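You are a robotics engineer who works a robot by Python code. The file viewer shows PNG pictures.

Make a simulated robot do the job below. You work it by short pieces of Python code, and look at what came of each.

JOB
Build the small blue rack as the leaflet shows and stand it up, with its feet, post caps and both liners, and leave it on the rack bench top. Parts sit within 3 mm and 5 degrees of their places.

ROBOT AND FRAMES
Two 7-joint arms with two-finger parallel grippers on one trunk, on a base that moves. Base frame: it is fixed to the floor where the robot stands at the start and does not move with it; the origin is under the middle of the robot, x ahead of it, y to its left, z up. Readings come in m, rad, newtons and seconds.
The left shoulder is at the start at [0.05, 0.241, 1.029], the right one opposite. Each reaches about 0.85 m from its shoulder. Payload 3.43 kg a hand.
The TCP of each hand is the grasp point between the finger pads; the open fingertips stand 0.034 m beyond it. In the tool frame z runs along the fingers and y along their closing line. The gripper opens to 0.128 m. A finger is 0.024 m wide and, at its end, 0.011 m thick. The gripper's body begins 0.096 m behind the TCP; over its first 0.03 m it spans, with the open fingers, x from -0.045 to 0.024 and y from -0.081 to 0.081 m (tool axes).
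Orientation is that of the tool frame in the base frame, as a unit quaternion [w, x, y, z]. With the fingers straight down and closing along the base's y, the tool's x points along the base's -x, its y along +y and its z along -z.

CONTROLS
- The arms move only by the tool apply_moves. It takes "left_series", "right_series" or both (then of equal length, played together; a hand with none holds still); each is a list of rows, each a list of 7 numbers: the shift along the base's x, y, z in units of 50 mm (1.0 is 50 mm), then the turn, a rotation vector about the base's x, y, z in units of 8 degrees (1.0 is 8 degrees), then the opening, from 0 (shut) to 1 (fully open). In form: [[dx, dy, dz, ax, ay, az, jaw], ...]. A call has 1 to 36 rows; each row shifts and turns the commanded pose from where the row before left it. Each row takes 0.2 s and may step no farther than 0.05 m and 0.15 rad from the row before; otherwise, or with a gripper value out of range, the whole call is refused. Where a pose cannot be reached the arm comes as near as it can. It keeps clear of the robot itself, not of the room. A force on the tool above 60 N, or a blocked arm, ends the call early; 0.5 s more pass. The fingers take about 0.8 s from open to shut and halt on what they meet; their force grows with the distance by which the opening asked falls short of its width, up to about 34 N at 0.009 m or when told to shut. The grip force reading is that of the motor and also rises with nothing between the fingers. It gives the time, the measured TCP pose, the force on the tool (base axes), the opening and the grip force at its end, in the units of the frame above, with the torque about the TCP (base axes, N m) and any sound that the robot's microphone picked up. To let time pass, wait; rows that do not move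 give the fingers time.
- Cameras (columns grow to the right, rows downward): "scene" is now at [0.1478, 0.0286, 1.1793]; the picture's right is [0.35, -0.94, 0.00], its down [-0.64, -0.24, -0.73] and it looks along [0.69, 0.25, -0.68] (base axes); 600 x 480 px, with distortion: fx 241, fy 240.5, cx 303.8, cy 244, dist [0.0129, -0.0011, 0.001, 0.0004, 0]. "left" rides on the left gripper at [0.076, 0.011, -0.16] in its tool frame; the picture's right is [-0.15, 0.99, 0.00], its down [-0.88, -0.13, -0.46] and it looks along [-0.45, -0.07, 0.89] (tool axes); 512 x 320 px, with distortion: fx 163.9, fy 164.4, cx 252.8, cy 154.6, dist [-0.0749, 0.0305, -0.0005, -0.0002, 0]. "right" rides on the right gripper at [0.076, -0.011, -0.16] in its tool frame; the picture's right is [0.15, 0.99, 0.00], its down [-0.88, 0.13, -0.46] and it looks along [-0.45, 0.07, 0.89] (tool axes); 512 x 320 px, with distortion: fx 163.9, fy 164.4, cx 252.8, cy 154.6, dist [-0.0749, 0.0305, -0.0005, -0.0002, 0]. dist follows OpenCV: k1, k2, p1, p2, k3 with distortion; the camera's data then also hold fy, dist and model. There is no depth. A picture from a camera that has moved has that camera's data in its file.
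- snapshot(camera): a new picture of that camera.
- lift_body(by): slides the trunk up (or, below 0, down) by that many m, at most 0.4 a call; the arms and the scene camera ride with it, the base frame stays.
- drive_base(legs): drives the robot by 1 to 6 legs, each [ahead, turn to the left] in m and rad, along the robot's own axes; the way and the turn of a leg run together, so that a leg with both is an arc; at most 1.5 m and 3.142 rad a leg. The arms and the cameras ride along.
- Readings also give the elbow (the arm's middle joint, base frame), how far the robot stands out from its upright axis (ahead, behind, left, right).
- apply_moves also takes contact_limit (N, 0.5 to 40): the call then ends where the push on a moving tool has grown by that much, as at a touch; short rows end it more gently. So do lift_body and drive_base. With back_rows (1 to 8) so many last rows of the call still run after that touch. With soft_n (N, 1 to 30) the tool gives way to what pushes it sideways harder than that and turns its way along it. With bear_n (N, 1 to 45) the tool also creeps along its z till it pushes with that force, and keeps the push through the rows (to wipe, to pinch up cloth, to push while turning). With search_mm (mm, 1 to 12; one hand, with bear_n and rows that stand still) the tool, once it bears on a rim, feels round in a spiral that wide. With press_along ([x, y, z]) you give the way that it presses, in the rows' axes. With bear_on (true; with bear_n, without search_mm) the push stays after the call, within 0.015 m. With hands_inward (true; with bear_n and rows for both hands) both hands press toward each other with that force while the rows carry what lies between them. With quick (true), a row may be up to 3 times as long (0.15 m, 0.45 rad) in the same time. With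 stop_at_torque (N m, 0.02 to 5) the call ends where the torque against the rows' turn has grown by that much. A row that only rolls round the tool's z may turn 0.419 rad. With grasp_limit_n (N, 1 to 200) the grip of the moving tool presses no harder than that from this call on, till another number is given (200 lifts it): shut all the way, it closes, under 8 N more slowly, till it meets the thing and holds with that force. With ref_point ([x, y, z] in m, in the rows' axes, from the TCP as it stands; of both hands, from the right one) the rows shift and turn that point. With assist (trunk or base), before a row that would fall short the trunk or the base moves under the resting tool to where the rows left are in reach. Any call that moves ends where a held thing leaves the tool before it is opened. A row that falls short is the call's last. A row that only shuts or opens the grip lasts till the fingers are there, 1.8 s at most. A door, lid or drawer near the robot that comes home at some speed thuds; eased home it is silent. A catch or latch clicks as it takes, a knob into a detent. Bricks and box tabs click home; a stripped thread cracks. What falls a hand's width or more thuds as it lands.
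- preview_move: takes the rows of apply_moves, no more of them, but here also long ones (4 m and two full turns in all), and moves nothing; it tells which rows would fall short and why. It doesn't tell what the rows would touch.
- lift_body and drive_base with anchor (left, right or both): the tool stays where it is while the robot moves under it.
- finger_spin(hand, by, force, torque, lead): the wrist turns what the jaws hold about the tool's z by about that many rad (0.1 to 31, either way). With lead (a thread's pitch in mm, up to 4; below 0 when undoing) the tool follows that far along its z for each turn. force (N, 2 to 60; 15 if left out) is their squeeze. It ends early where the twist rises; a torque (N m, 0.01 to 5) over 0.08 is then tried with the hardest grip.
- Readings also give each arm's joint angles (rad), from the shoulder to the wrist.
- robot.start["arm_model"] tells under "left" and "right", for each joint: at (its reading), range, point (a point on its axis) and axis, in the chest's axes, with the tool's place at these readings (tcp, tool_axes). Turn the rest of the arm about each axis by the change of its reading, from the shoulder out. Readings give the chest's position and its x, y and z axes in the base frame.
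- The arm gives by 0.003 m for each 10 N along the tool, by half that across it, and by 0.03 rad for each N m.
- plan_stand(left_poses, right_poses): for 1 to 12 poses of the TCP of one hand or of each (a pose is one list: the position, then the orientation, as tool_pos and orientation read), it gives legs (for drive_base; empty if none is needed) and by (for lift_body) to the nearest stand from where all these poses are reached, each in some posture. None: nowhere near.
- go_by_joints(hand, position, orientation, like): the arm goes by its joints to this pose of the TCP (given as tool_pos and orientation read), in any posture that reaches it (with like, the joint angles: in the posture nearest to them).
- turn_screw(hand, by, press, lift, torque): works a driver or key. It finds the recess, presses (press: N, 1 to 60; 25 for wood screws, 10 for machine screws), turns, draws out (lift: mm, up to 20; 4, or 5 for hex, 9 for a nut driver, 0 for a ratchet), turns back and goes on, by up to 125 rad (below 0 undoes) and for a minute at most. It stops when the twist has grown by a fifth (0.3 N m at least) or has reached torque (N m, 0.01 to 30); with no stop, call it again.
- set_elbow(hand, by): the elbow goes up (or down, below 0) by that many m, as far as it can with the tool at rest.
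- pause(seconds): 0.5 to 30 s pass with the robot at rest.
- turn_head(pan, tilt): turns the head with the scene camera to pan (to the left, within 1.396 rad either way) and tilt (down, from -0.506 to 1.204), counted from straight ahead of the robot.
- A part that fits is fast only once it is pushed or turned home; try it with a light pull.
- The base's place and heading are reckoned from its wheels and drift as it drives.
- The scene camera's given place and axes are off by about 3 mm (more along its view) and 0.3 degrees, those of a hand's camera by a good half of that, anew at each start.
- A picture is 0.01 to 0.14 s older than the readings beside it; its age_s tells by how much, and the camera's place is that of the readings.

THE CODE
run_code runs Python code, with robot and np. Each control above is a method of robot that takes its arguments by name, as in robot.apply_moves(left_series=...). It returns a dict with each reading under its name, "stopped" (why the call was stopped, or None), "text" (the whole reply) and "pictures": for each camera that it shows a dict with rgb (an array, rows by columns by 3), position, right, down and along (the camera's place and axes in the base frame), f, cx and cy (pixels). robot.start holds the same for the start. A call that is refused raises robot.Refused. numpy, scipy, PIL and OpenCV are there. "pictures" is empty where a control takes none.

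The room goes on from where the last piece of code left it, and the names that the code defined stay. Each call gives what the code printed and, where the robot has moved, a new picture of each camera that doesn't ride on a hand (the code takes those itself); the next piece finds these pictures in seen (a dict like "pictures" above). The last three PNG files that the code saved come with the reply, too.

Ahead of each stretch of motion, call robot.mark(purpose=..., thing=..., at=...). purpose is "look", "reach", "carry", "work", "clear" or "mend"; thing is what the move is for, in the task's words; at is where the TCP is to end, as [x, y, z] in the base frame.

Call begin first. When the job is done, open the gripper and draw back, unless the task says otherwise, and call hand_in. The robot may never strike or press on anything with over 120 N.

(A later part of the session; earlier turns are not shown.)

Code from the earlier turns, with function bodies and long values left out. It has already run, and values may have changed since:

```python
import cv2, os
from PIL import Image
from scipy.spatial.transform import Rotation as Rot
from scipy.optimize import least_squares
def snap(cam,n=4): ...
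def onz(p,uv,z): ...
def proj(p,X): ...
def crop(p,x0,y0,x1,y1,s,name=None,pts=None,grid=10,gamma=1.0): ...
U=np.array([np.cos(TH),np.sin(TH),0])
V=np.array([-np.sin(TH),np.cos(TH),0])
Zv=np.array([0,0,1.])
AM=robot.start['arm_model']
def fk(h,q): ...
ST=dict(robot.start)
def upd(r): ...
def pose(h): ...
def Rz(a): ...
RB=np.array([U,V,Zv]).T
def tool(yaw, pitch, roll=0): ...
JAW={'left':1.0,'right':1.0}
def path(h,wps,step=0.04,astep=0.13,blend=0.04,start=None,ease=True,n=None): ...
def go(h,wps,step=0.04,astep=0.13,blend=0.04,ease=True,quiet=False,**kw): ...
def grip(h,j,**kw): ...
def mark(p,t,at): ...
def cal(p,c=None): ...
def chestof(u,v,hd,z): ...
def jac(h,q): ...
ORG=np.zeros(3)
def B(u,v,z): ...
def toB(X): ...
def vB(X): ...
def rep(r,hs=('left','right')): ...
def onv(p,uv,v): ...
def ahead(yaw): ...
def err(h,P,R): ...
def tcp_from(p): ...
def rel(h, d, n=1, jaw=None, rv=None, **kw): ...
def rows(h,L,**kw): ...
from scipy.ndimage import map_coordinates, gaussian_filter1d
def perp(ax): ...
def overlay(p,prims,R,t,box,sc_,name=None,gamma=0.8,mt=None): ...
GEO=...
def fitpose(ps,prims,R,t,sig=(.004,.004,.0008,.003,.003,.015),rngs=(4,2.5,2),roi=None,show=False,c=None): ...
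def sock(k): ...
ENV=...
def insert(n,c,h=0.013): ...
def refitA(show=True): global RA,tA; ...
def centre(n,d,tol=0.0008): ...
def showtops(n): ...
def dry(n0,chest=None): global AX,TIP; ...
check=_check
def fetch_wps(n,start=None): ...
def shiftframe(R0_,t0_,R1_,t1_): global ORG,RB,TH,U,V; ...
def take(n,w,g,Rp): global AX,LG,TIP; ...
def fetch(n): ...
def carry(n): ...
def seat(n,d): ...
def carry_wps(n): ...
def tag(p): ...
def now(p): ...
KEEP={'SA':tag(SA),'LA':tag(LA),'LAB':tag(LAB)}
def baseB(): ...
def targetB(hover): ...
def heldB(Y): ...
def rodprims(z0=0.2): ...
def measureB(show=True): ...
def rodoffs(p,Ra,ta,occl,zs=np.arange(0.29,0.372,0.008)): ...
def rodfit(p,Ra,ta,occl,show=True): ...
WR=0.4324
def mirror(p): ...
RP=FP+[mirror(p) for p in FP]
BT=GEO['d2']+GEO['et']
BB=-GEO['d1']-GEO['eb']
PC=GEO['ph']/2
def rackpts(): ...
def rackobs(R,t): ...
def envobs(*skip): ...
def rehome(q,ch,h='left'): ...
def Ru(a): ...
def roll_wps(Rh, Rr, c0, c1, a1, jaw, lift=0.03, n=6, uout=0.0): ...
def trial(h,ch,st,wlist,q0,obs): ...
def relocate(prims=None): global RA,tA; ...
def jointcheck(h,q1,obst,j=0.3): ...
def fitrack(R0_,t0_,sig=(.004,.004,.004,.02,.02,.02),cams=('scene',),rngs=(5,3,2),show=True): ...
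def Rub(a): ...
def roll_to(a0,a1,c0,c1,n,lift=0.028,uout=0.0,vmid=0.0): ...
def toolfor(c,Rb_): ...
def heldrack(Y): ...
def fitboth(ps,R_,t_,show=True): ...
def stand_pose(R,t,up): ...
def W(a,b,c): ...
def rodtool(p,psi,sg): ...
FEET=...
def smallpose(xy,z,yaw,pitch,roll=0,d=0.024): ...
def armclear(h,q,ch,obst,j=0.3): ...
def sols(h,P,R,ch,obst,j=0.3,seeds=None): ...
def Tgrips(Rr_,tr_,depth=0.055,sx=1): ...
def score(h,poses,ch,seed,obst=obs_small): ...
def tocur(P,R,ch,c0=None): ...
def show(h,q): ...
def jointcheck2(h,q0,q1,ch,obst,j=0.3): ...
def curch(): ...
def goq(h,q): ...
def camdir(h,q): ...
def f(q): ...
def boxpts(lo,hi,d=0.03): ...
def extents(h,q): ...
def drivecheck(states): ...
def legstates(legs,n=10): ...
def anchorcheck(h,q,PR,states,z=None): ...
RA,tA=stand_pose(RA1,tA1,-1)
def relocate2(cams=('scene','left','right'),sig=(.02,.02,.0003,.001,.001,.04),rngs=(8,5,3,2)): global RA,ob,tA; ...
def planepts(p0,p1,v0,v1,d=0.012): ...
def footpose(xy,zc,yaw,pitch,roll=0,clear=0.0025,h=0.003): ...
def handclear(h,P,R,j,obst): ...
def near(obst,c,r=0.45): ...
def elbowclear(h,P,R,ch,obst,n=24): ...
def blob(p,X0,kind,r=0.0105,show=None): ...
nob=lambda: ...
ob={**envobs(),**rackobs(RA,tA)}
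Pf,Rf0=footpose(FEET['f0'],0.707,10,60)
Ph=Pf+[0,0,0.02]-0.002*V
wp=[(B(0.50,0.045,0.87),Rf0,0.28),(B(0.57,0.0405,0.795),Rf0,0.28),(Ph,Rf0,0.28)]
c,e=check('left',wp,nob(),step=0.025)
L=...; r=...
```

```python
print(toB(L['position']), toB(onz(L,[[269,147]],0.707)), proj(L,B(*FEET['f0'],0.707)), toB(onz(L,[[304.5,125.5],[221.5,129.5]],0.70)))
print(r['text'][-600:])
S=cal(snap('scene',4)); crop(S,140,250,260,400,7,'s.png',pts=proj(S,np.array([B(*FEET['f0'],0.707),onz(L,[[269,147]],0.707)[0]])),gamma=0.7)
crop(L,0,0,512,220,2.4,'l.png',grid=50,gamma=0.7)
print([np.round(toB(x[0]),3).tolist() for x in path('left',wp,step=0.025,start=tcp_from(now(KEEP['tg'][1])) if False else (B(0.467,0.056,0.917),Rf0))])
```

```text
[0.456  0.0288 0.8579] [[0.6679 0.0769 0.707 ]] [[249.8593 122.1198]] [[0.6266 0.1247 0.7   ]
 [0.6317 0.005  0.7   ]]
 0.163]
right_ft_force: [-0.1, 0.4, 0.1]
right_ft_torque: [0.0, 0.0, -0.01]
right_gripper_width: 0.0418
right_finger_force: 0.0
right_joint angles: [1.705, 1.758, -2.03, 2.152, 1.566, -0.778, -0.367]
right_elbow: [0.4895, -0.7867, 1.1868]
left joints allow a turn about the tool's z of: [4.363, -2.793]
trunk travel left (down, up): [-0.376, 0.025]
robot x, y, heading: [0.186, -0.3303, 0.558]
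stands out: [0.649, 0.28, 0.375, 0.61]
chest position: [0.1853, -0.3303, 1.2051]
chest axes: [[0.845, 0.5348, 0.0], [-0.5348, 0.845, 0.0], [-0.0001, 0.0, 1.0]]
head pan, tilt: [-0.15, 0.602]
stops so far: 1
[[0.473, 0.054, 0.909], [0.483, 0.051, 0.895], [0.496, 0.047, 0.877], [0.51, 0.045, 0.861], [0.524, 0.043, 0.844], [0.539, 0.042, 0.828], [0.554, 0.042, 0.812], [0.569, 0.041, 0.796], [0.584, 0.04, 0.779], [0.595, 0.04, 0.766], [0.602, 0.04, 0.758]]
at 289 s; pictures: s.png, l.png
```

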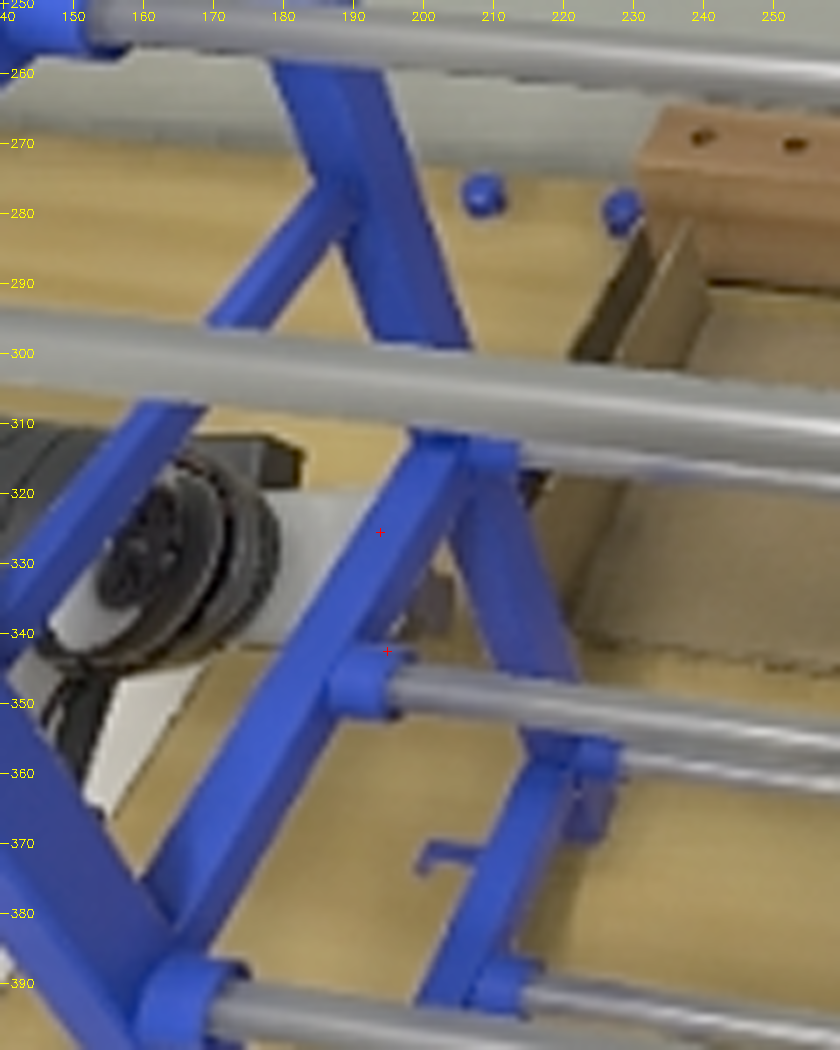

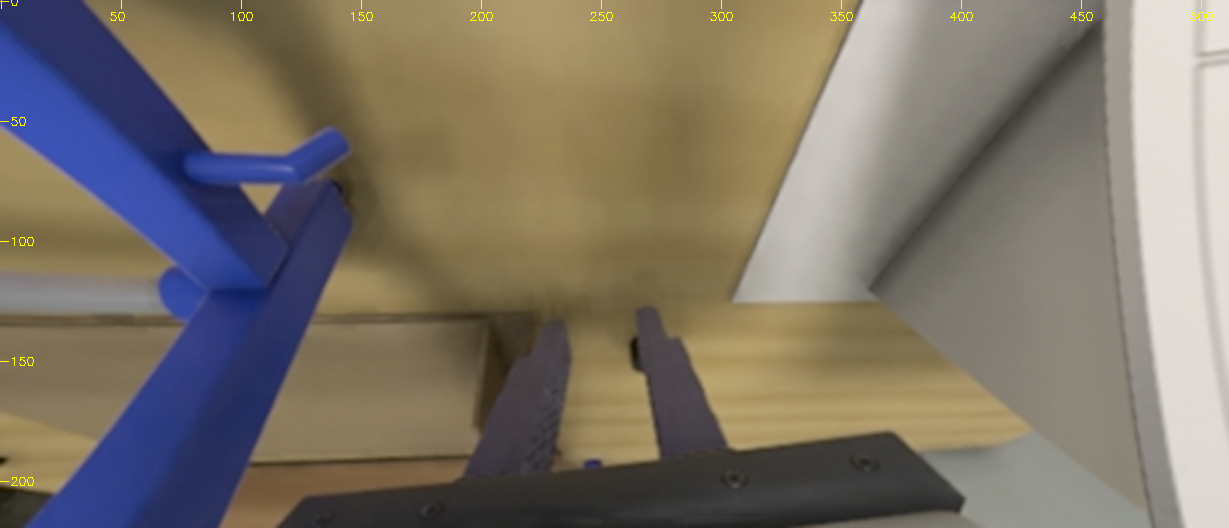

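```python
FEET['f0']=(0.668,0.077)
ENV['leaflet']=np.vstack([ENV['leaflet'],[[u,0.2,z] for u in np.arange(0.45,0.63,0.015) for z in np.arange(0.7,0.7+(u-0.427)*1.7,0.015) if u<0.59 or z<0.8]]); ob={**envobs(),**rackobs(RA,tA)}
for yaw in(18,23,28):
    Pf,Rf0=footpose(FEET['f0'],0.707,yaw,60); Ph=Pf+[0,0,0.02]-0.006*(RB@ahead(yaw))
    wp=[(B(0.63,0.05,0.762),tool((10+yaw)/2,60),0.32),(Ph,Rf0,0.32)]; print(yaw); check('left',wp+[(Pf,Rf0,0.32)],nob(),step=0.02)
yaw=23; Pf,Rf0=footpose(FEET['f0'],0.707,yaw,60); Ph=Pf+[0,0,0.022]-0.006*(RB@ahead(yaw)); wp=[(B(0.63,0.05,0.762),tool((10+yaw)/2,60),0.32),(Ph,Rf0,0.32)]
c,e=check('left',wp,nob(),step=0.02)
if c>3 and e<0.002:
    mark('reach','black foot',Pf); r=go('left',wp,step=0.02)
    L=cal(snap('left',4)); crop(L,190,70,320,170,9,'l.png',pts=proj(L,B(*FEET['f0'],0.707)),gamma=0.6)
```

```text
18
rows 6 err 0.0000 q [ 0.74  0.15 -0.32  0.78  0.23 -0.96  0.19] dq 0.12 {'leaflet': ('body', 11, 2), 'tabs': ('fing', 1, 0), 'rackrods': ('wrist', 47, 0), 'rackframes': ('body', 8, 0)}
23
rows 6 err 0.0000 q [ 0.74  0.12 -0.31  0.77  0.15 -0.97  0.31] dq 0.12 {'leaflet': ('body', 13, 0), 'tabs': ('fing', 1, 0), 'rackrods': ('fore', 44, 5), 'rackframes': ('body', 7, 1)}
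28
rows 6 err 0.0000 q [ 0.75  0.1  -0.31  0.75  0.07 -0.98  0.43] dq 0.13 {'leaflet': ('body', 13, 0), 'tabs': ('fing', 1, 0), 'rackrods': ('fore', 37, 5), 'rackframes': ('fore', 0, 5)}
rows 5 err 0.0000 q [ 0.71  0.15 -0.31  0.91  0.15 -1.07  0.32] dq 0.10 {'leaflet': ('body', 13, 0), 'tabs': ('fing', 1, 0), 'rackrods': ('wrist', 47, 0), 'rackframes': ('body', 7, 1)}
at 289 s; pictures: none, as the robot has not moved
```

```python
wp=[(B(0.612,0.046,0.772),tool(14,60),0.27),(B(0.638,0.064,0.768),tool(20,60),0.28),(Ph,Rf0,0.32)]
c,e=check('left',wp,nob(),step=0.02)
if c>4 and e<0.002:
    mark('reach','black foot',Pf); r=go('left',wp,step=0.02)
    L=cal(snap('left',4)); crop(L,190,70,320,170,9,'l.png',pts=proj(L,B(*FEET['f0'],0.707)),gamma=0.6)
```

```text
rows 6 err 0.0001 q [ 0.71  0.15 -0.31  0.91  0.15 -1.07  0.32] dq 0.09 {'leaflet': ('body', 9, 1), 'tabs': ('fing', 4, 0), 'rackrods': ('wrist', 47, 0), 'rackframes': ('body', 8, 0)}
at 289 s; pictures: none, as the robot has not moved
```

```python
wp=[(B(0.604,0.046,0.772),tool(13,60),0.27),(B(0.634,0.064,0.772),tool(20,60),0.28),(Ph,Rf0,0.32)]
c,e=check('left',wp,nob(),step=0.02,blend=0.01)
if c>=4 and e<0.002:
    mark('reach','black foot',Pf); r=go('left',wp,step=0.02,blend=0.01)
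    L=cal(snap('left',4)); crop(L,190,70,320,170,9,'l.png',pts=proj(L,B(*FEET['f0'],0.707)),gamma=0.6)
```

```text
rows 6 err 0.0001 q [ 0.71  0.15 -0.31  0.91  0.15 -1.07  0.32] dq 0.11 {'leaflet': ('body', 5, 2), 'tabs': ('fing', 6, 0), 'rackrods': ('wrist', 47, 0), 'rackframes': ('body', 9, 0)}
left B [0.6536 0.0707 0.7606] F [ 0.7  0.2 -0.1] T [-0.03 -0.01  0.01] w 0.0405 g 0.1 elb [ 0.25 -0.01  0.99] q [ 0.7   0.15 -0.31  0.92  0.16 -1.07  0.31]
t 290.8 chest z 1.2051 ['stops so far: 1']
at 291 s; pictures: scene, l.png
```

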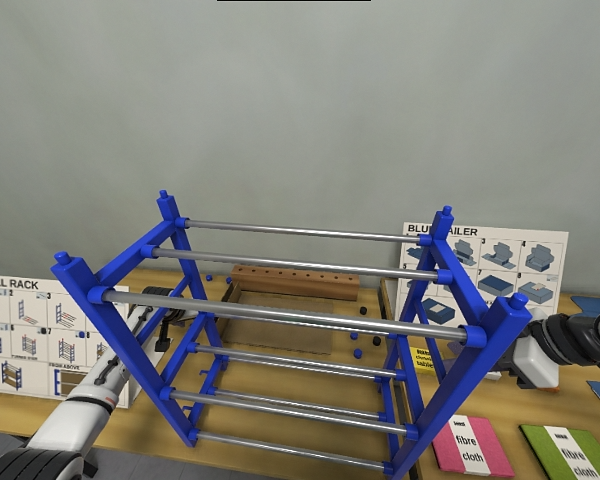

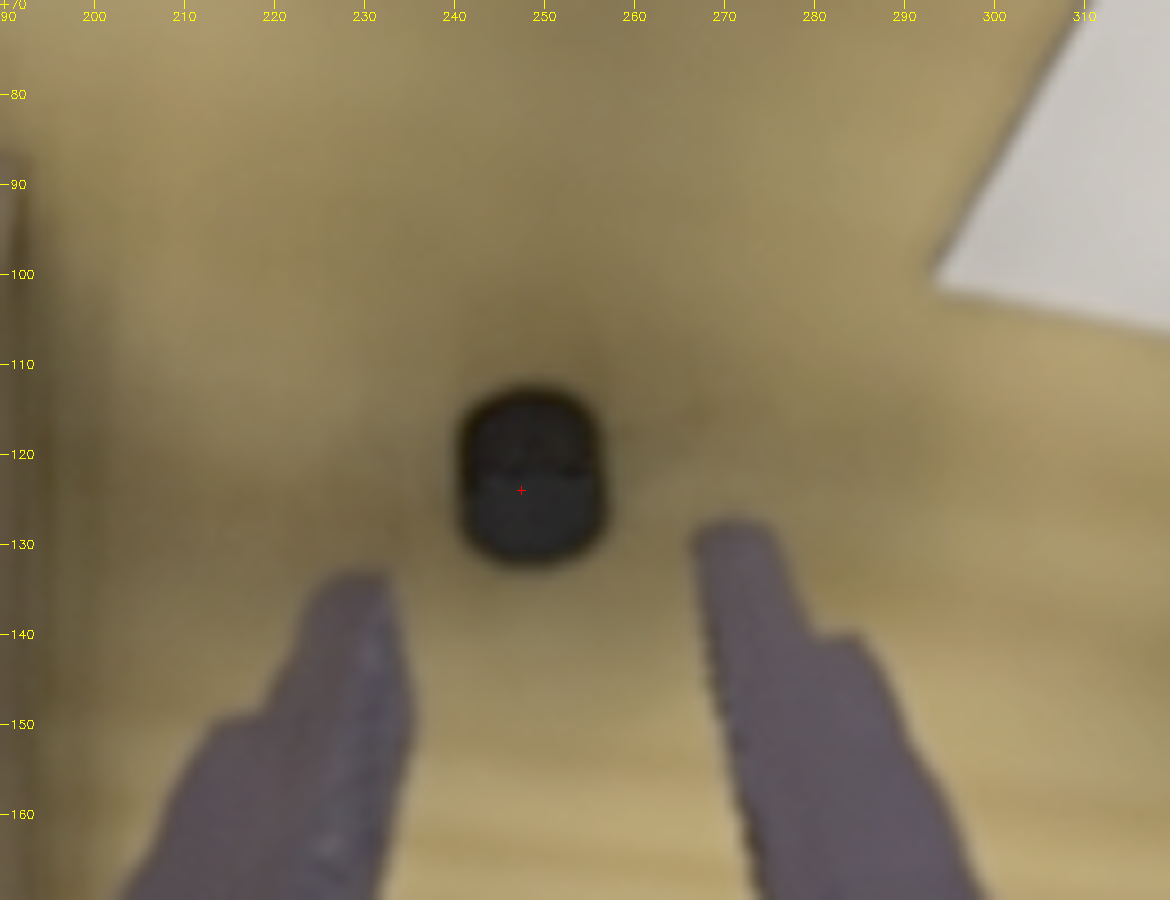

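```python
from scipy.spatial import ConvexHull
def cylhull(p,c,ax,r,h):
    e1,e2=perp(ax); a=np.linspace(0,2*np.pi,48,endpoint=False); D=r*(np.cos(a)[:,None]*e1+np.sin(a)[:,None]*e2)
    uv=proj(p,np.vstack([c+ax*h/2+D,c-ax*h/2+D])); return uv,ConvexHull(uv).equations
def edgepts(p,uv0,rp,kind,angs=None,minc=12):
    im=p['rgb'].astype(float); f=im[...,0]+0.5*im[...,1] if kind=='f' else (im[...,0]-im[...,2])
    out=[]; ss=np.arange(rp*0.5,rp*1.7+2,0.2)
    for a in (np.linspace(0,2*np.pi,48,endpoint=False) if angs is None else angs):
        d=np.array([np.cos(a),np.sin(a)]); Q=uv0+ss[:,None]*d; g=map_coordinates(f,[Q[:,1],Q[:,0]],order=1,mode='nearest'); dg=g[10:]-g[:-10]; k=np.argmax(dg)
        if dg[k]<minc: continue
        lo,hi=g[max(k-3,0)],g[min(k+13,len(g)-1)]; seg=g[max(k-3,0):k+14]; j=np.argmax(seg>(lo+hi)/2)
        if j==0: continue
        s0=ss[max(k-3,0)+j-1]+0.2*((lo+hi)/2-seg[j-1])/(seg[j]-seg[j-1]); out.append(uv0+s0*d)
    return np.array(out)
def fitbench(p,xy,kind,r=None,h=None):
    x=np.array([xy[0],xy[1],r or 0.0105,h or 0.015])
    for it in range(3):
        c=B(x[0],x[1],0.7+x[3]/2); rp=x[2]*p['f']/((c-p['position'])@np.array(p['along'])); E=edgepts(p,proj(p,c)[0],rp,kind)
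        def f(x):
            uv,eq=cylhull(p,B(x[0],x[1],0.7+x[3]/2),Zv,x[2],x[3]); return np.r_[(E@eq[:,:2].T+eq[:,2]).max(1)/0.3,0 if r is None else (x[2]-r)/1e-4,0 if h is None else (x[3]-h)/1e-4]
        s=least_squares(f,x,x_scale=1e-3,loss='soft_l1'); x=s.x
    return x,len(E),np.median(abs(s.fun))*0.3
x,n,e=fitbench(L,FEET['f0'],'f'); print(np.round(x,4),n,e)
FR,FHt=0.0107,0.016
x,n,e=fitbench(L,FEET['f0'],'f',FR,FHt); print(np.round(x,4),n,e)
```

```text
[0.6646 0.0777 0.0112 0.016 ] 48 0.07359754783210805
[0.6645 0.0777 0.0111 0.016 ] 48 0.07243327792171428
at 291 s; pictures: none, as the robot has not moved
```

```python
FR,FH=0.011,0.016
FEET['f0']=tuple(x[:2]); Pf,Rf0=footpose(FEET['f0'],0.707,23,60,clear=0.003)
mark('reach','black foot',Pf); r=go('left',[(Pf,Rf0,0.25)],step=0.012)
print(err('left',Pf,Rf0))
r=grip('left',0,grasp_limit_n=200)
L=cal(snap('left',4)); crop(L,210,100,290,170,12,'l.png',gamma=0.55)
```

```text
left B [0.6538 0.0757 0.7394] F [ 0.5 -0.6 -0.3] T [-0.   -0.04  0.02] w 0.0319 g 0.1 elb [ 0.25 -0.02  0.99] q [ 0.71  0.14 -0.3   0.82  0.16 -0.98  0.31]
t 292.2 chest z 1.2051 ['stops so far: 1']
(array([-1.9,  1.8,  1. ]), array([-6.7, -8. ,  1.4]))
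left B [0.6537 0.0755 0.7395] F [ 0.3 -0.3  0.9] T [-0.04  0.   -0.03] w 0.0215 g 34.0 elb [ 0.25 -0.02  0.98] q [ 0.71  0.14 -0.3   0.82  0.16 -0.98  0.31]
t 292.8 chest z 1.2051 ['stops so far: 1']
at 293 s; pictures: scene, l.png
```

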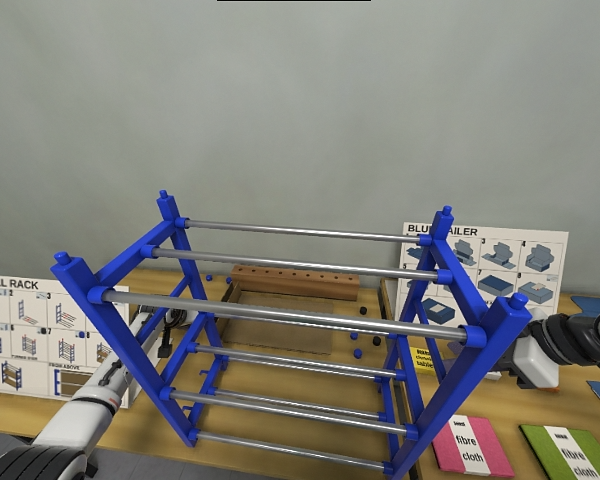

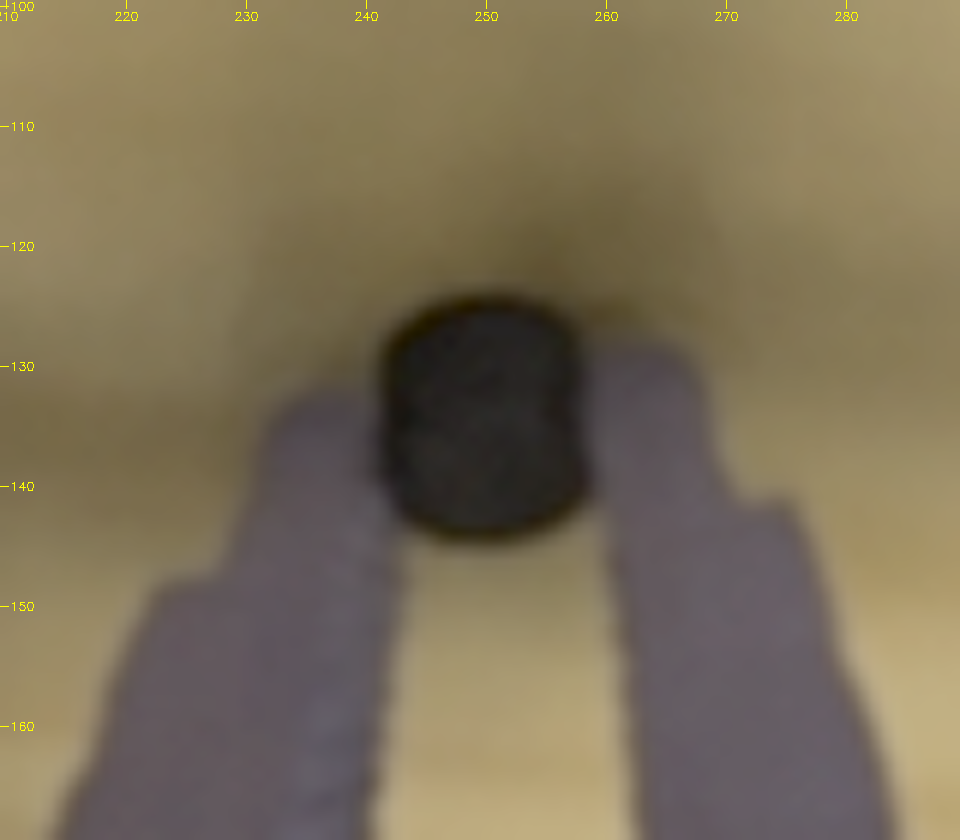

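```python
def inhand(h,p,xy,kind):
    x,n,e=fitbench(p,xy,kind,FR,FH); P,R=tcp_from(p); o=R.T@(B(x[0],x[1],0.7)-P); print('in hand',np.round(o*1000,1),n,round(e,2)); return o,R.T@Zv
HF={}; HF['left']=inhand('left',L,FEET['f0'],'f')
def swivel(h,q,dz):
    q=np.array(q,float); P,R,pts=fk(h,q); z1=pts[3][2]+dz; rg=np.array(AM[h]['range'])
    for it in range(200):
        J,p,r,ps=jac(h,q); n=np.linalg.svd(J)[2][-1]; g=(fk(h,q+1e-4*n)[2][3][2]-ps[3][2])/1e-4
        if abs(z1-ps[3][2])<1e-3 or abs(g)<0.01: break
        qn=q+n*np.clip((z1-ps[3][2])/g,-0.05,0.05); qn+=np.linalg.pinv(J)@np.r_[P-p,cv2.Rodrigues(R@r.T)[0].ravel()]
        if ((qn<rg[:,0])|(qn>rg[:,1])).any(): break
        q=qn
    return q
def pegtip(a,c,end=None):
    up=(RA[2,1]>0); return RA@np.array([a*GEO['du'],(BT+GEO['pl']) if up else (BB-GEO['pl']),c])+tA
def placepose(h,X,yaw,R0,gap):
    """hand pose that puts the held piece's mouth 'gap' above X with its axis upright"""
    o,ax=HF[h]; R=R0.copy(); a=R@ax; rv=np.cross(a,Zv); R=Rot.from_rotvec(rv).as_matrix()@R
    y=vB(R[:,1]); R=Rz(yaw-np.degrees(np.arctan2(-y[0],y[1])))@R
    return X+[0,0,gap]-R@o,R
Xp=pegtip(1,WR-PC); print(toB(Xp)); R0=pose('left')[1]
Ph,Rh=placepose('left',Xp,0,R0,0.006); print(toB(Ph))
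w1=[(B(0.655,0.065,0.80),tool(18,60),0),(B(0.665,0.032,0.85),tool(5,60),0),(B(0.665,0.032,1.02),tool(5,60),0)]
w2=[(B(0.63,0.04,1.2),tool(0,60),0),(Ph+B(0.02,0.05,0.04)-ORG,Rh,0),(Ph,Rh,0)]
check('left',w1+w2,nob()); print(np.round([x[0] for x in check.o[::3]],2))
for dz in(0.1,0.18):
    q=swivel('left',ST['left_joint angles'],dz); print(dz,np.round(q,2),armclear('left',q,curch(),nob())); check('left',w1+w2,nob(),q0=q)
```

```text
in hand [10.  -1.  39.9] 48 0.11
[ 0.5508 -0.0714  1.2211]
[ 0.5394 -0.0701  1.2667]
rows 20 err 0.0001 q [ 1.69  0.48 -0.82  1.59  1.28 -1.99  0.68] dq 0.25 {'leaflet': ('body', 9, 2), 'tabs': ('fing', 41, 0), 'rackrods': ('body', 43, 9), 'rackframes': ('fing', 5, 19)}
[[ 0.7   0.15 -0.3   0.9   0.17 -1.05  0.29]
 [ 0.75  0.19 -0.32  1.14  0.32 -1.3   0.08]
 [ 0.89  0.2  -0.3   1.27  0.38 -1.55  0.06]
 [ 1.08  0.21 -0.28  1.3   0.43 -1.78  0.05]
 [ 1.32  0.22 -0.25  1.25  0.5  -1.98  0.01]
 [ 1.66  0.47 -0.73  1.32  1.12 -1.95  0.37]
 [ 1.72  0.49 -0.82  1.53  1.28 -1.99  0.63]]
0.1 [ 1.15  0.41 -1.72  0.82  1.03 -0.68  0.89] (22, 'tabs', 'fing')
rows 20 err 0.0001 q [ 2.08  0.65 -1.4   1.59  1.66 -1.62  0.72] dq 0.12 {'leaflet': ('body', 9, 2), 'tabs': ('fing', 41, 0), 'rackrods': ('body', 43, 9), 'rackframes': ('fing', 5, 19)}
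0.18 [ 1.42  0.25 -2.53  0.82  1.63 -0.38  1.04] (22, 'tabs', 'fing')
rows 20 err 0.0002 q [ 2.58  0.56 -2.13  1.59  2.1  -1.21  0.59] dq 0.16 {'leaflet': ('body', 9, 2), 'tabs': ('fing', 41, 0), 'rackrods': ('body', 43, 9), 'rackframes': ('fing', 5, 19)}
at 293 s; pictures: none, as the robot has not moved
```

```python
mark('carry','black foot',Ph)
r=upd(robot.set_elbow(hand='left',by=0.10)); rep(r,('left',))
c,e=check('left',w1+w2,nob(),step=0.035)
if c>=4 and e<0.002:
    r=go('left',w1+w2,step=0.035); print(err('left',Ph,Rh))
    L=cal(snap('left',5)); S=cal(snap('scene',5))
    uv=proj(L,Xp)[0]; crop(L,uv[0]-45,uv[1]-50,uv[0]+45,uv[1]+35,11,'l.png',pts=[uv],gamma=0.7)
    uv=proj(S,Xp)[0]; crop(S,uv[0]-40,uv[1]-45,uv[0]+40,uv[1]+35,11,'s.png',pts=[uv],gamma=0.7)
```

```text
left B [0.6537 0.0762 0.7395] F [0.7 0.1 0.1] T [0.02 0.03 0.04] w 0.0215 g 33.8 elb [0.28 0.06 1.09] q [ 1.15  0.41 -1.72  0.82  1.03 -0.68  0.89]
t 295.1 chest z 1.2061 ['stops so far: 1']
rows 22 err 0.0001 q [ 2.08  0.65 -1.4   1.59  1.66 -1.62  0.72] dq 0.12 {'leaflet': ('body', 8, 2), 'tabs': ('fing', 41, 2), 'rackrods': ('body', 43, 10), 'rackframes': ('fing', 5, 21)}
left B [ 0.5418 -0.0704  1.2655] F [-1.  -0.3  0.4] T [-0.01 -0.01  0.04] w 0.0215 g 33.8 elb [0.23 0.11 1.33] q [ 2.07  0.64 -1.4   1.58  1.65 -1.63  0.72]
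t 299.9 chest z 1.2052 ['stops so far: 1']
(array([ 2.4, -0.3, -1.2]), array([1.9, 4.2, 4.8]))
at 300 s; pictures: scene, l.png, s.png
```

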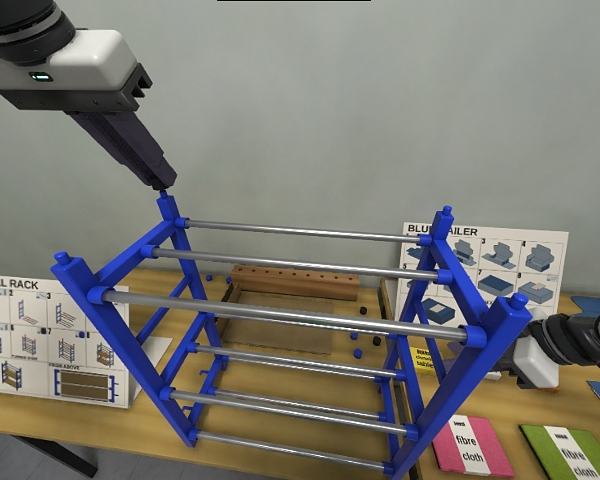

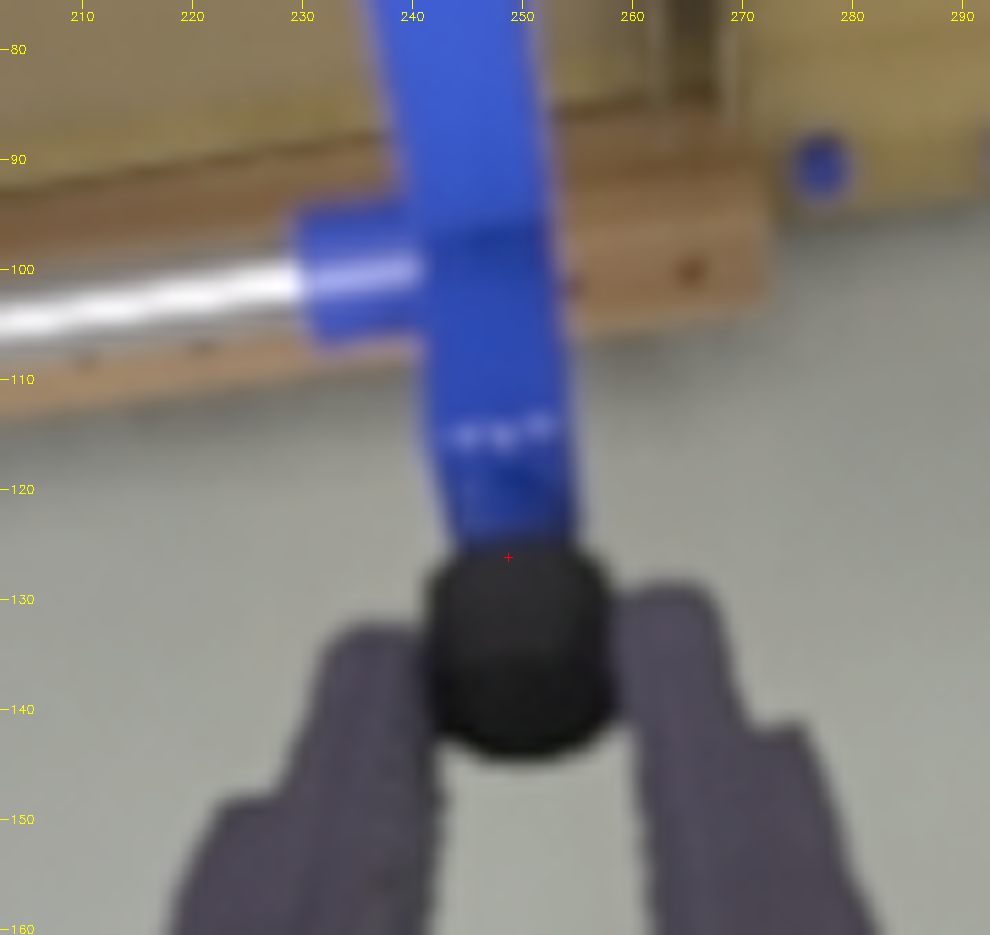

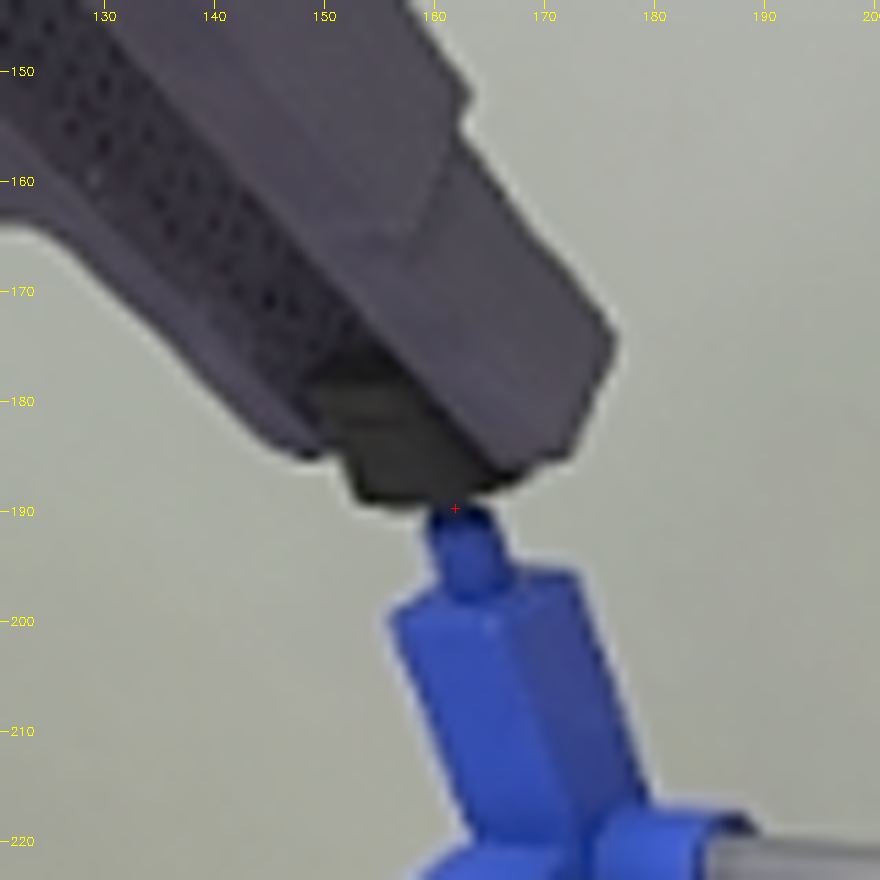

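```python
def measure(h,a,c,ps=None,show=True,r=None,ht=None):
    r=r or FR; ht=ht or FH
    Hc,S=ps or (cal(snap(h,5)),cal(snap('scene',5)))
    Xp=pegtip(a,c); xo=RA.T@(Xp-tA); P,R=tcp_from(Hc); o,ax=HF[h]; M=P+R@o; A_=R@ax
    Rf,tf=fitpose(Hc,RP,RA,tA,sig=(.003,.003,.002,.006,.006,.008),rngs=(3,2,1.5),show=show,c=Xp,roi=lambda X,uv:np.linalg.norm(X-xo,axis=1)<0.32)
    Xh=Rf@xo+tf; d=vB(M-Xh); up=Rf[:,1]*np.sign(Rf[2,1]); tilt=vB(A_-up)[:2]
    print('mouth-peg (mm)',np.round(d*1000,1),'tilt (mrad)',np.round(tilt*1000,1),'peg shift',np.round(vB(Xh-Xp)*1000,1))
    Rs,ts=fitpose(S,RP,RA,tA,sig=(.002,.002,.002,.003,.003,.003),rngs=(3,2,1.5),c=Xp,roi=lambda X,uv:np.linalg.norm(X-xo,axis=1)<0.08)
    Ms=Rs@xo+ts+RB@d; ims=[]
    for p,Rr_,tr_,m in((Hc,Rf,tf,M),(S,Rs,ts,Ms)):
        uv=proj(p,m)[0]; x0,y0=int(uv[0])-24,int(uv[1])-26; x0=max(x0,0); y0=max(y0,0); im=overlay(p,RP,Rr_,tr_,(x0,y0,x0+48,y0+52),13,gamma=0.6)
        q,_=cylhull(p,m+A_*ht/2,A_,r-0.0002,ht)
        for x,y in q: cv2.circle(im,(int((x-x0+.5)*13),int((y-y0+.5)*13)),1,(0,255,0),-1)
        ims.append(cv2.copyMakeBorder(im,0,676-im.shape[0],0,624-im.shape[1],0))
    Image.fromarray(np.hstack(ims)).save('m.png'); measure.ps=(Hc,S); return d,tilt
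d,tilt=measure('left',1,WR-PC,(L,S))
```

```text
fit n [102] rms 0.87 [  0.6   0.6  -3.5   1.2 -16.6  24.4] sd [ 0.7  0.3  1.2  2.1 16.7  4.7]
mouth-peg (mm) [-0.2  0.1  9.5] tilt (mrad) [23.  -1.4] peg shift [ 0.6  0.6 -3.5]
at 300 s; pictures: m.png
```

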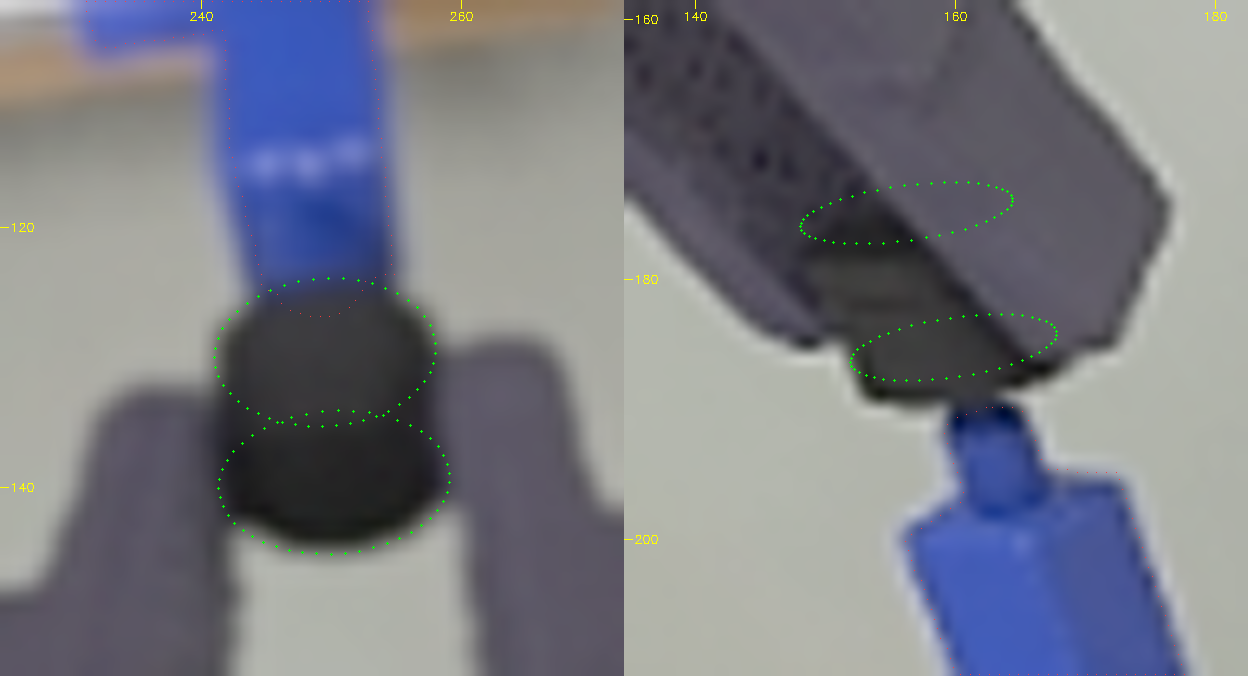

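```python
z0=pose('left')[0][2]
mark('work','black foot',pose('left')[0]-[0,0,0.017])
r=rel('left',(0,0,-0.018),n=5,contact_limit=4); print(pose('left')[0][2]-z0)
d,tilt=measure('left',1,WR-PC,show=False)
```

```text
STOPPED stopped in row 4 (left hand): the force on the tool changed by as much as was asked; the commanded pose now lies on the row's line, as far along as th
left B [ 0.5408 -0.0705  1.2596] F [0.3 0.5 0. ] T [0. 0. 0.] w 0.0215 g 33.9 elb [0.22 0.11 1.33] q [ 2.06  0.65 -1.4   1.6   1.64 -1.62  0.73]
t 301.2 chest z 1.2051 ['stops so far: 1']
-0.005900000000000016
mouth-peg (mm) [-0.1 -0.7 -1.9] tilt (mrad) [ 3.4 -0. ] peg shift [0.8 1.4 1.2]
at 301 s; pictures: scene, m.png
```

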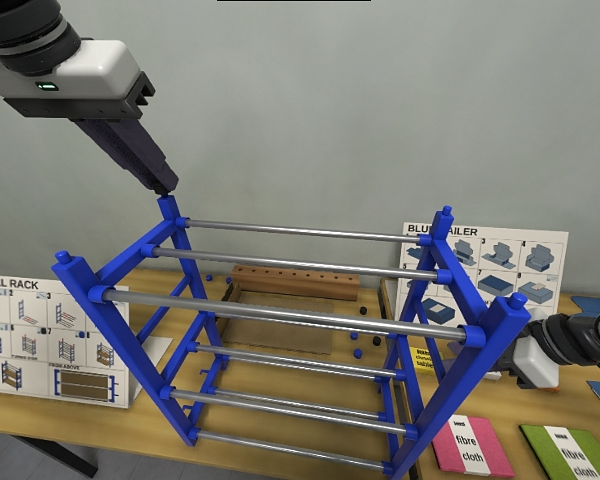

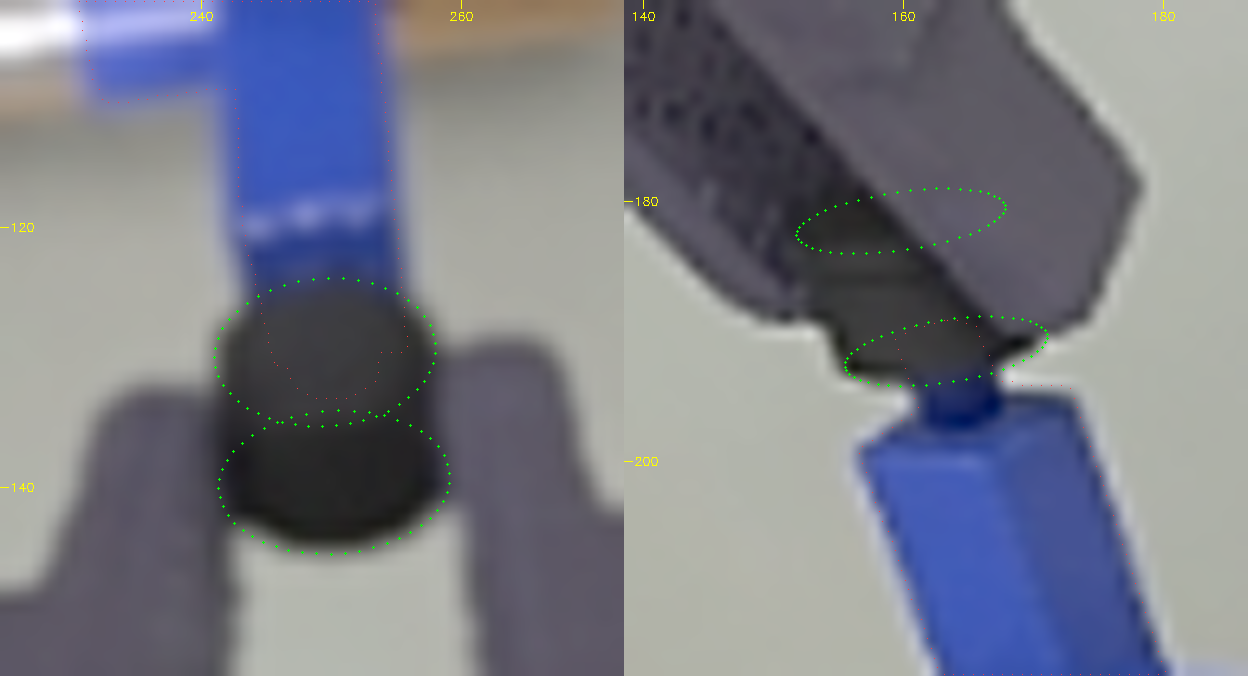

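```python
z0=pose('left')[0][2]
r=rows('left',[(0,0,0)]*2,bear_n=12,press_along=[0,0,-1],search_mm=3); print(pose('left')[0][2]-z0)
d,tilt=measure('left',1,WR-PC,show=False)
```

```text
STOPPED stopped in row 2 (left hand): it sank and bears again, or is held from two sides; the commanded pose is now the measured one
left B [ 0.5411 -0.0712  1.2507] F [-1.9  0.3  2.8] T [ 0.04  0.08 -0.03] w 0.0215 g 33.7 elb [0.22 0.12 1.32] q [ 2.04  0.66 -1.4   1.64  1.62 -1.6   0.75]
t 303.3 chest z 1.2049 ['the left tool went since the first touch: [-0.0002, 0.0, -0.0001]', 'heard: snap', 'stops so far: 1']
-0.00890000000000013
mouth-peg (mm) [  0.6  -0.6 -11. ] tilt (mrad) [-9.8 -0.7] peg shift [1.  1.3 0.6]
at 303 s; pictures: scene, m.png
```

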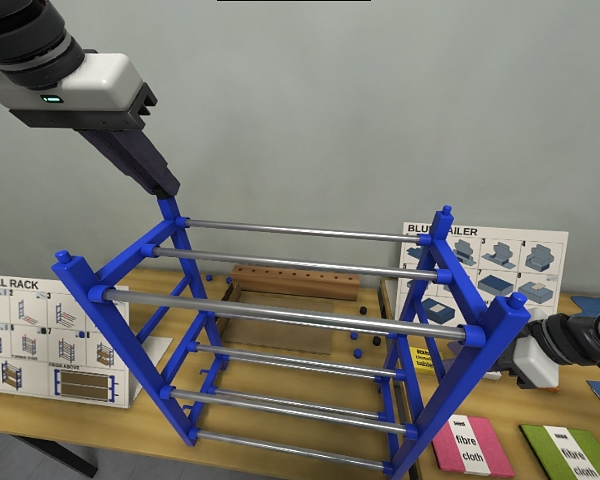

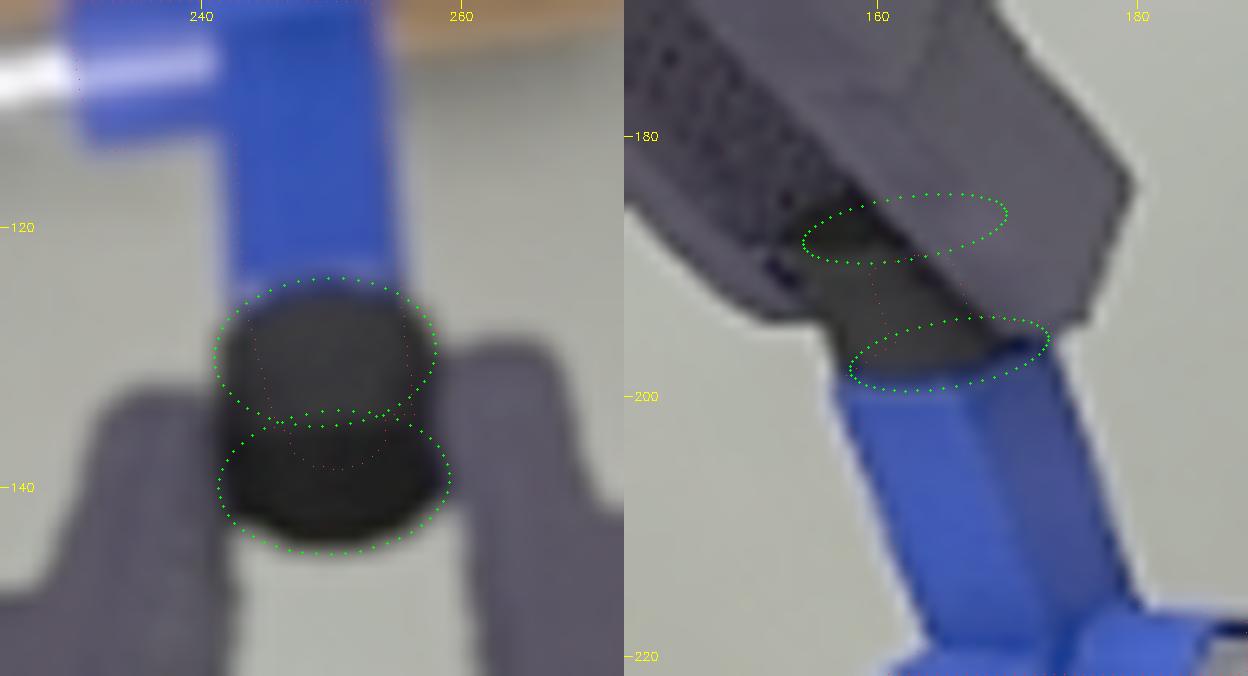

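```python
def qlist(): return np.array([x[0] for x in check.o])
for p in (now(KEEP['tg'][0]),measure.ps[1],now(KEEP['tg'][2])):
    for k in('f1','f2','f3','c1','c2'):
        try:
            x,n,e=fitbench(p,FEET[k],k[0],FR,FH); print(p['cam'],k,np.round(x[:2],4),n,round(e,2),end=' | ')
        except Exception as ex: print(k,'x',end=' ')
    print()
obR={k:ob[k] for k in('bench2','leaf2','stand','rackframes','rackrods')}
for pitch,yaw in[(60,30),(62,35),(65,30),(65,40),(68,45),(68,60),(69,70),(72,65)]:
    Pf,Rf0=footpose(FEET['f2'],0.707,yaw,pitch,clear=0.003)
    wp=[(B(0.64,-0.56,0.93),tool((55+yaw)/2+8,pitch),0.26),(Pf+[0,0,0.10]-0.03*(RB@ahead(yaw)),Rf0,0.26),(Pf,Rf0,0.26)]
    print(pitch,yaw,end=' '); check('right',wp,obR)
```

```text
scene f1 [ 0.7942 -0.4669] 48 0.05 | scene f2 [ 0.7275 -0.4293] 42 1.24 | scene f3 [ 0.682  -0.4978] 48 0.07 | scene c1 [ 0.6917 -0.4305] 48 0.43 | scene c2 [ 0.6345 -0.4388] 48 0.12 | 
scene f1 [ 0.7945 -0.4669] 48 0.04 | scene f2 [ 0.7317 -0.435 ] 43 1.16 | scene f3 [ 0.682  -0.4978] 48 0.08 | scene c1 [ 0.6921 -0.4306] 48 0.38 | scene c2 [ 0.6346 -0.4388] 48 0.11 | 
right f1 [ 0.7944 -0.4688] 48 0.18 | right f2 [ 0.7463 -0.441 ] 48 0.19 | right f3 [ 0.6836 -0.4983] 38 0.24 | right c1 [ 0.6921 -0.43  ] 48 0.2 | right c2 [ 0.6353 -0.4393] 48 0.21 | 
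60 30 rows 12 err 0.0001 q [ 1.3   0.61 -2.05  1.16  1.21 -0.44  0.67] dq 0.22 {'bench2': ('cam', 33, 11), 'leaf2': ('body', 12, 11), 'rackframes': ('wrist', -2, 7), 'rackrods': ('wrist', 27, 11)}
62 35 rows 12 err 0.0001 q [ 1.3   0.6  -2.03  1.1   1.43 -0.45  0.36] dq 0.18 {'bench2': ('cam', 38, 11), 'leaf2': ('body', 6, 11), 'rackframes': ('wrist', 12, 7), 'rackrods': ('body', 38, 6)}
65 30 rows 12 err 0.0001 q [ 1.31  0.56 -2.01  1.07  1.42 -0.54  0.46] dq 0.18 {'bench2': ('cam', 47, 11), 'leaf2': ('body', 11, 11), 'rackframes': ('wrist', 9, 7), 'rackrods': ('body', 39, 6)}
65 40 rows 12 err 0.0001 q [ 1.29  0.57 -1.99  1.02  1.63 -0.53  0.07] dq 0.14 {'bench2': ('fing', 47, 11), 'leaf2': ('body', 0, 11), 'rackframes': ('body', 21, 6), 'rackrods': ('body', 45, 6)}
68 45 rows 12 err 0.0001 q [ 1.28  0.53 -1.94  0.92  1.75 -0.62 -0.16] dq 0.16 {'bench2': ('fing', 50, 11), 'leaf2': ('body', -1, 11), 'rackframes': ('body', 22, 3), 'rackrods': ('body', 51, 6)}
68 60 rows 12 err 0.0001 q [ 1.24  0.5  -1.88  0.78  1.97 -0.71 -0.67] dq 0.16 {'bench2': ('fing', 52, 11), 'leaf2': ('body', -4, 10), 'stand': ('fing', 57, 11), 'rackframes': ('body', 26, 3)}
69 70 rows 12 err 0.0002 q [ 1.22  0.44 -1.84  0.62  2.08 -0.83 -0.97] dq 0.17 {'bench2': ('fing', 57, 11), 'leaf2': ('body', -3, 10), 'stand': ('fing', 56, 11), 'rackframes': ('body', 28, 3)}
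72 65 rows 12 err 0.0001 q [ 1.24  0.42 -1.86  0.64  1.99 -0.83 -0.79] dq 0.17 {'bench2': ('fing', 59, 11), 'leaf2': ('body', 0, 10), 'stand': ('fing', 56, 11), 'rackframes': ('fore', 22, 11)}
at 303 s; pictures: none, as the robot has not moved
```

```python
FEET.update(f1=(0.7944,-0.4675),f2=(0.746,-0.437),f3=(0.6825,-0.498),c1=(0.692,-0.4305),c2=(0.635,-0.439))
ch28=chestof(0.069,-0.358,29,1.205)
st0=(B(0.64,-0.585,0.97),tool(65,68)); pre0=tocur(*st0,ch28); print(toB(pre0[0]))
check('right',[(pre0[0],pre0[1],0.26)],obR); qs=check.last[0]; print(armclear('right',qs,ch28,obR))
JAW_=dict(JAW); JAW['right']=0.26
for pitch,yaw in[(65,30),(70,30),(72,70),(76,70),(76,50),(80,60),(80,75)]:
    Pf,Rf0=footpose(FEET['f2'],0.707,yaw,pitch,clear=0.003)
    wp=[(Pf+[0,0,0.13]-0.02*U,Rf0,0.26),(Pf+[0,0,0.03]-0.01*U,Rf0,0.26),(Pf,Rf0,0.26)]
    print(pitch,yaw,end=' '); check('right',wp,obR,q0=qs,start=st0,chest=ch28)
JAW.update(JAW_)
```

```text
[ 0.5698 -0.713   0.9701]
rows 5 err 0.0000 q [ 1.81  1.74 -1.82  1.88  1.71 -1.23 -0.52] dq 0.13 {}
(50, 'rackframes', 'body')
65 30 rows 10 err 0.0001 q [ 1.32  0.95 -2.06  1.38  1.15 -0.5   0.76] dq 0.26 {'bench2': ('fing', 46, 9), 'leaf2': ('body', 10, 9), 'rackframes': ('wrist', 13, 5), 'rackrods': ('wrist', 41, 8)}
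70 30 rows 10 err 0.0001 q [ 1.33  0.91 -2.04  1.3   1.36 -0.59  0.57] dq 0.24 {'bench2': ('fing', 49, 9), 'leaf2': ('body', 10, 9), 'rackframes': ('body', 25, 3), 'rackrods': ('wrist', 53, 4)}
72 70 rows 10 err 0.0001 q [ 1.26  0.88 -1.93  1.05  1.96 -0.7  -0.72] dq 0.13 {'bench2': ('fing', 59, 9), 'leaf2': ('body', 9, 8), 'stand': ('fing', 56, 9), 'rackframes': ('upper', 33, 9)}
76 70 rows 10 err 0.0001 q [ 1.28  0.83 -1.93  1.01  1.9  -0.77 -0.66] dq 0.14 {'leaf2': ('body', 18, 8), 'stand': ('fing', 56, 9), 'rackframes': ('upper', 27, 9), 'rackrods': ('upper', 56, 9)}
76 50 rows 10 err 0.0001 q [ 1.3   0.85 -1.97  1.11  1.72 -0.71 -0.13] dq 0.14 {'bench2': ('fing', 56, 9), 'leaf2': ('body', 6, 9), 'stand': ('fing', 58, 9), 'rackframes': ('upper', 30, 9), 'rackrods': ('upper', 58, 9)}
80 60 rows 10 err 0.0001 q [ 1.29  0.79 -1.94  1.    1.8  -0.82 -0.39] dq 0.15 {'leaf2': ('body', 19, 8), 'stand': ('fing', 55, 9), 'rackframes': ('upper', 22, 9), 'rackrods': ('upper', 50, 9)}
80 75 rows 10 err 0.0001 q [ 1.28  0.77 -1.93  0.94  1.88 -0.86 -0.73] dq 0.15 {'leaf2': ('cam', 24, 9), 'stand': ('body', 54, 9), 'rackframes': ('upper', 19, 9), 'rackrods': ('upper', 48, 9)}
at 303 s; pictures: none, as the robot has not moved
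```

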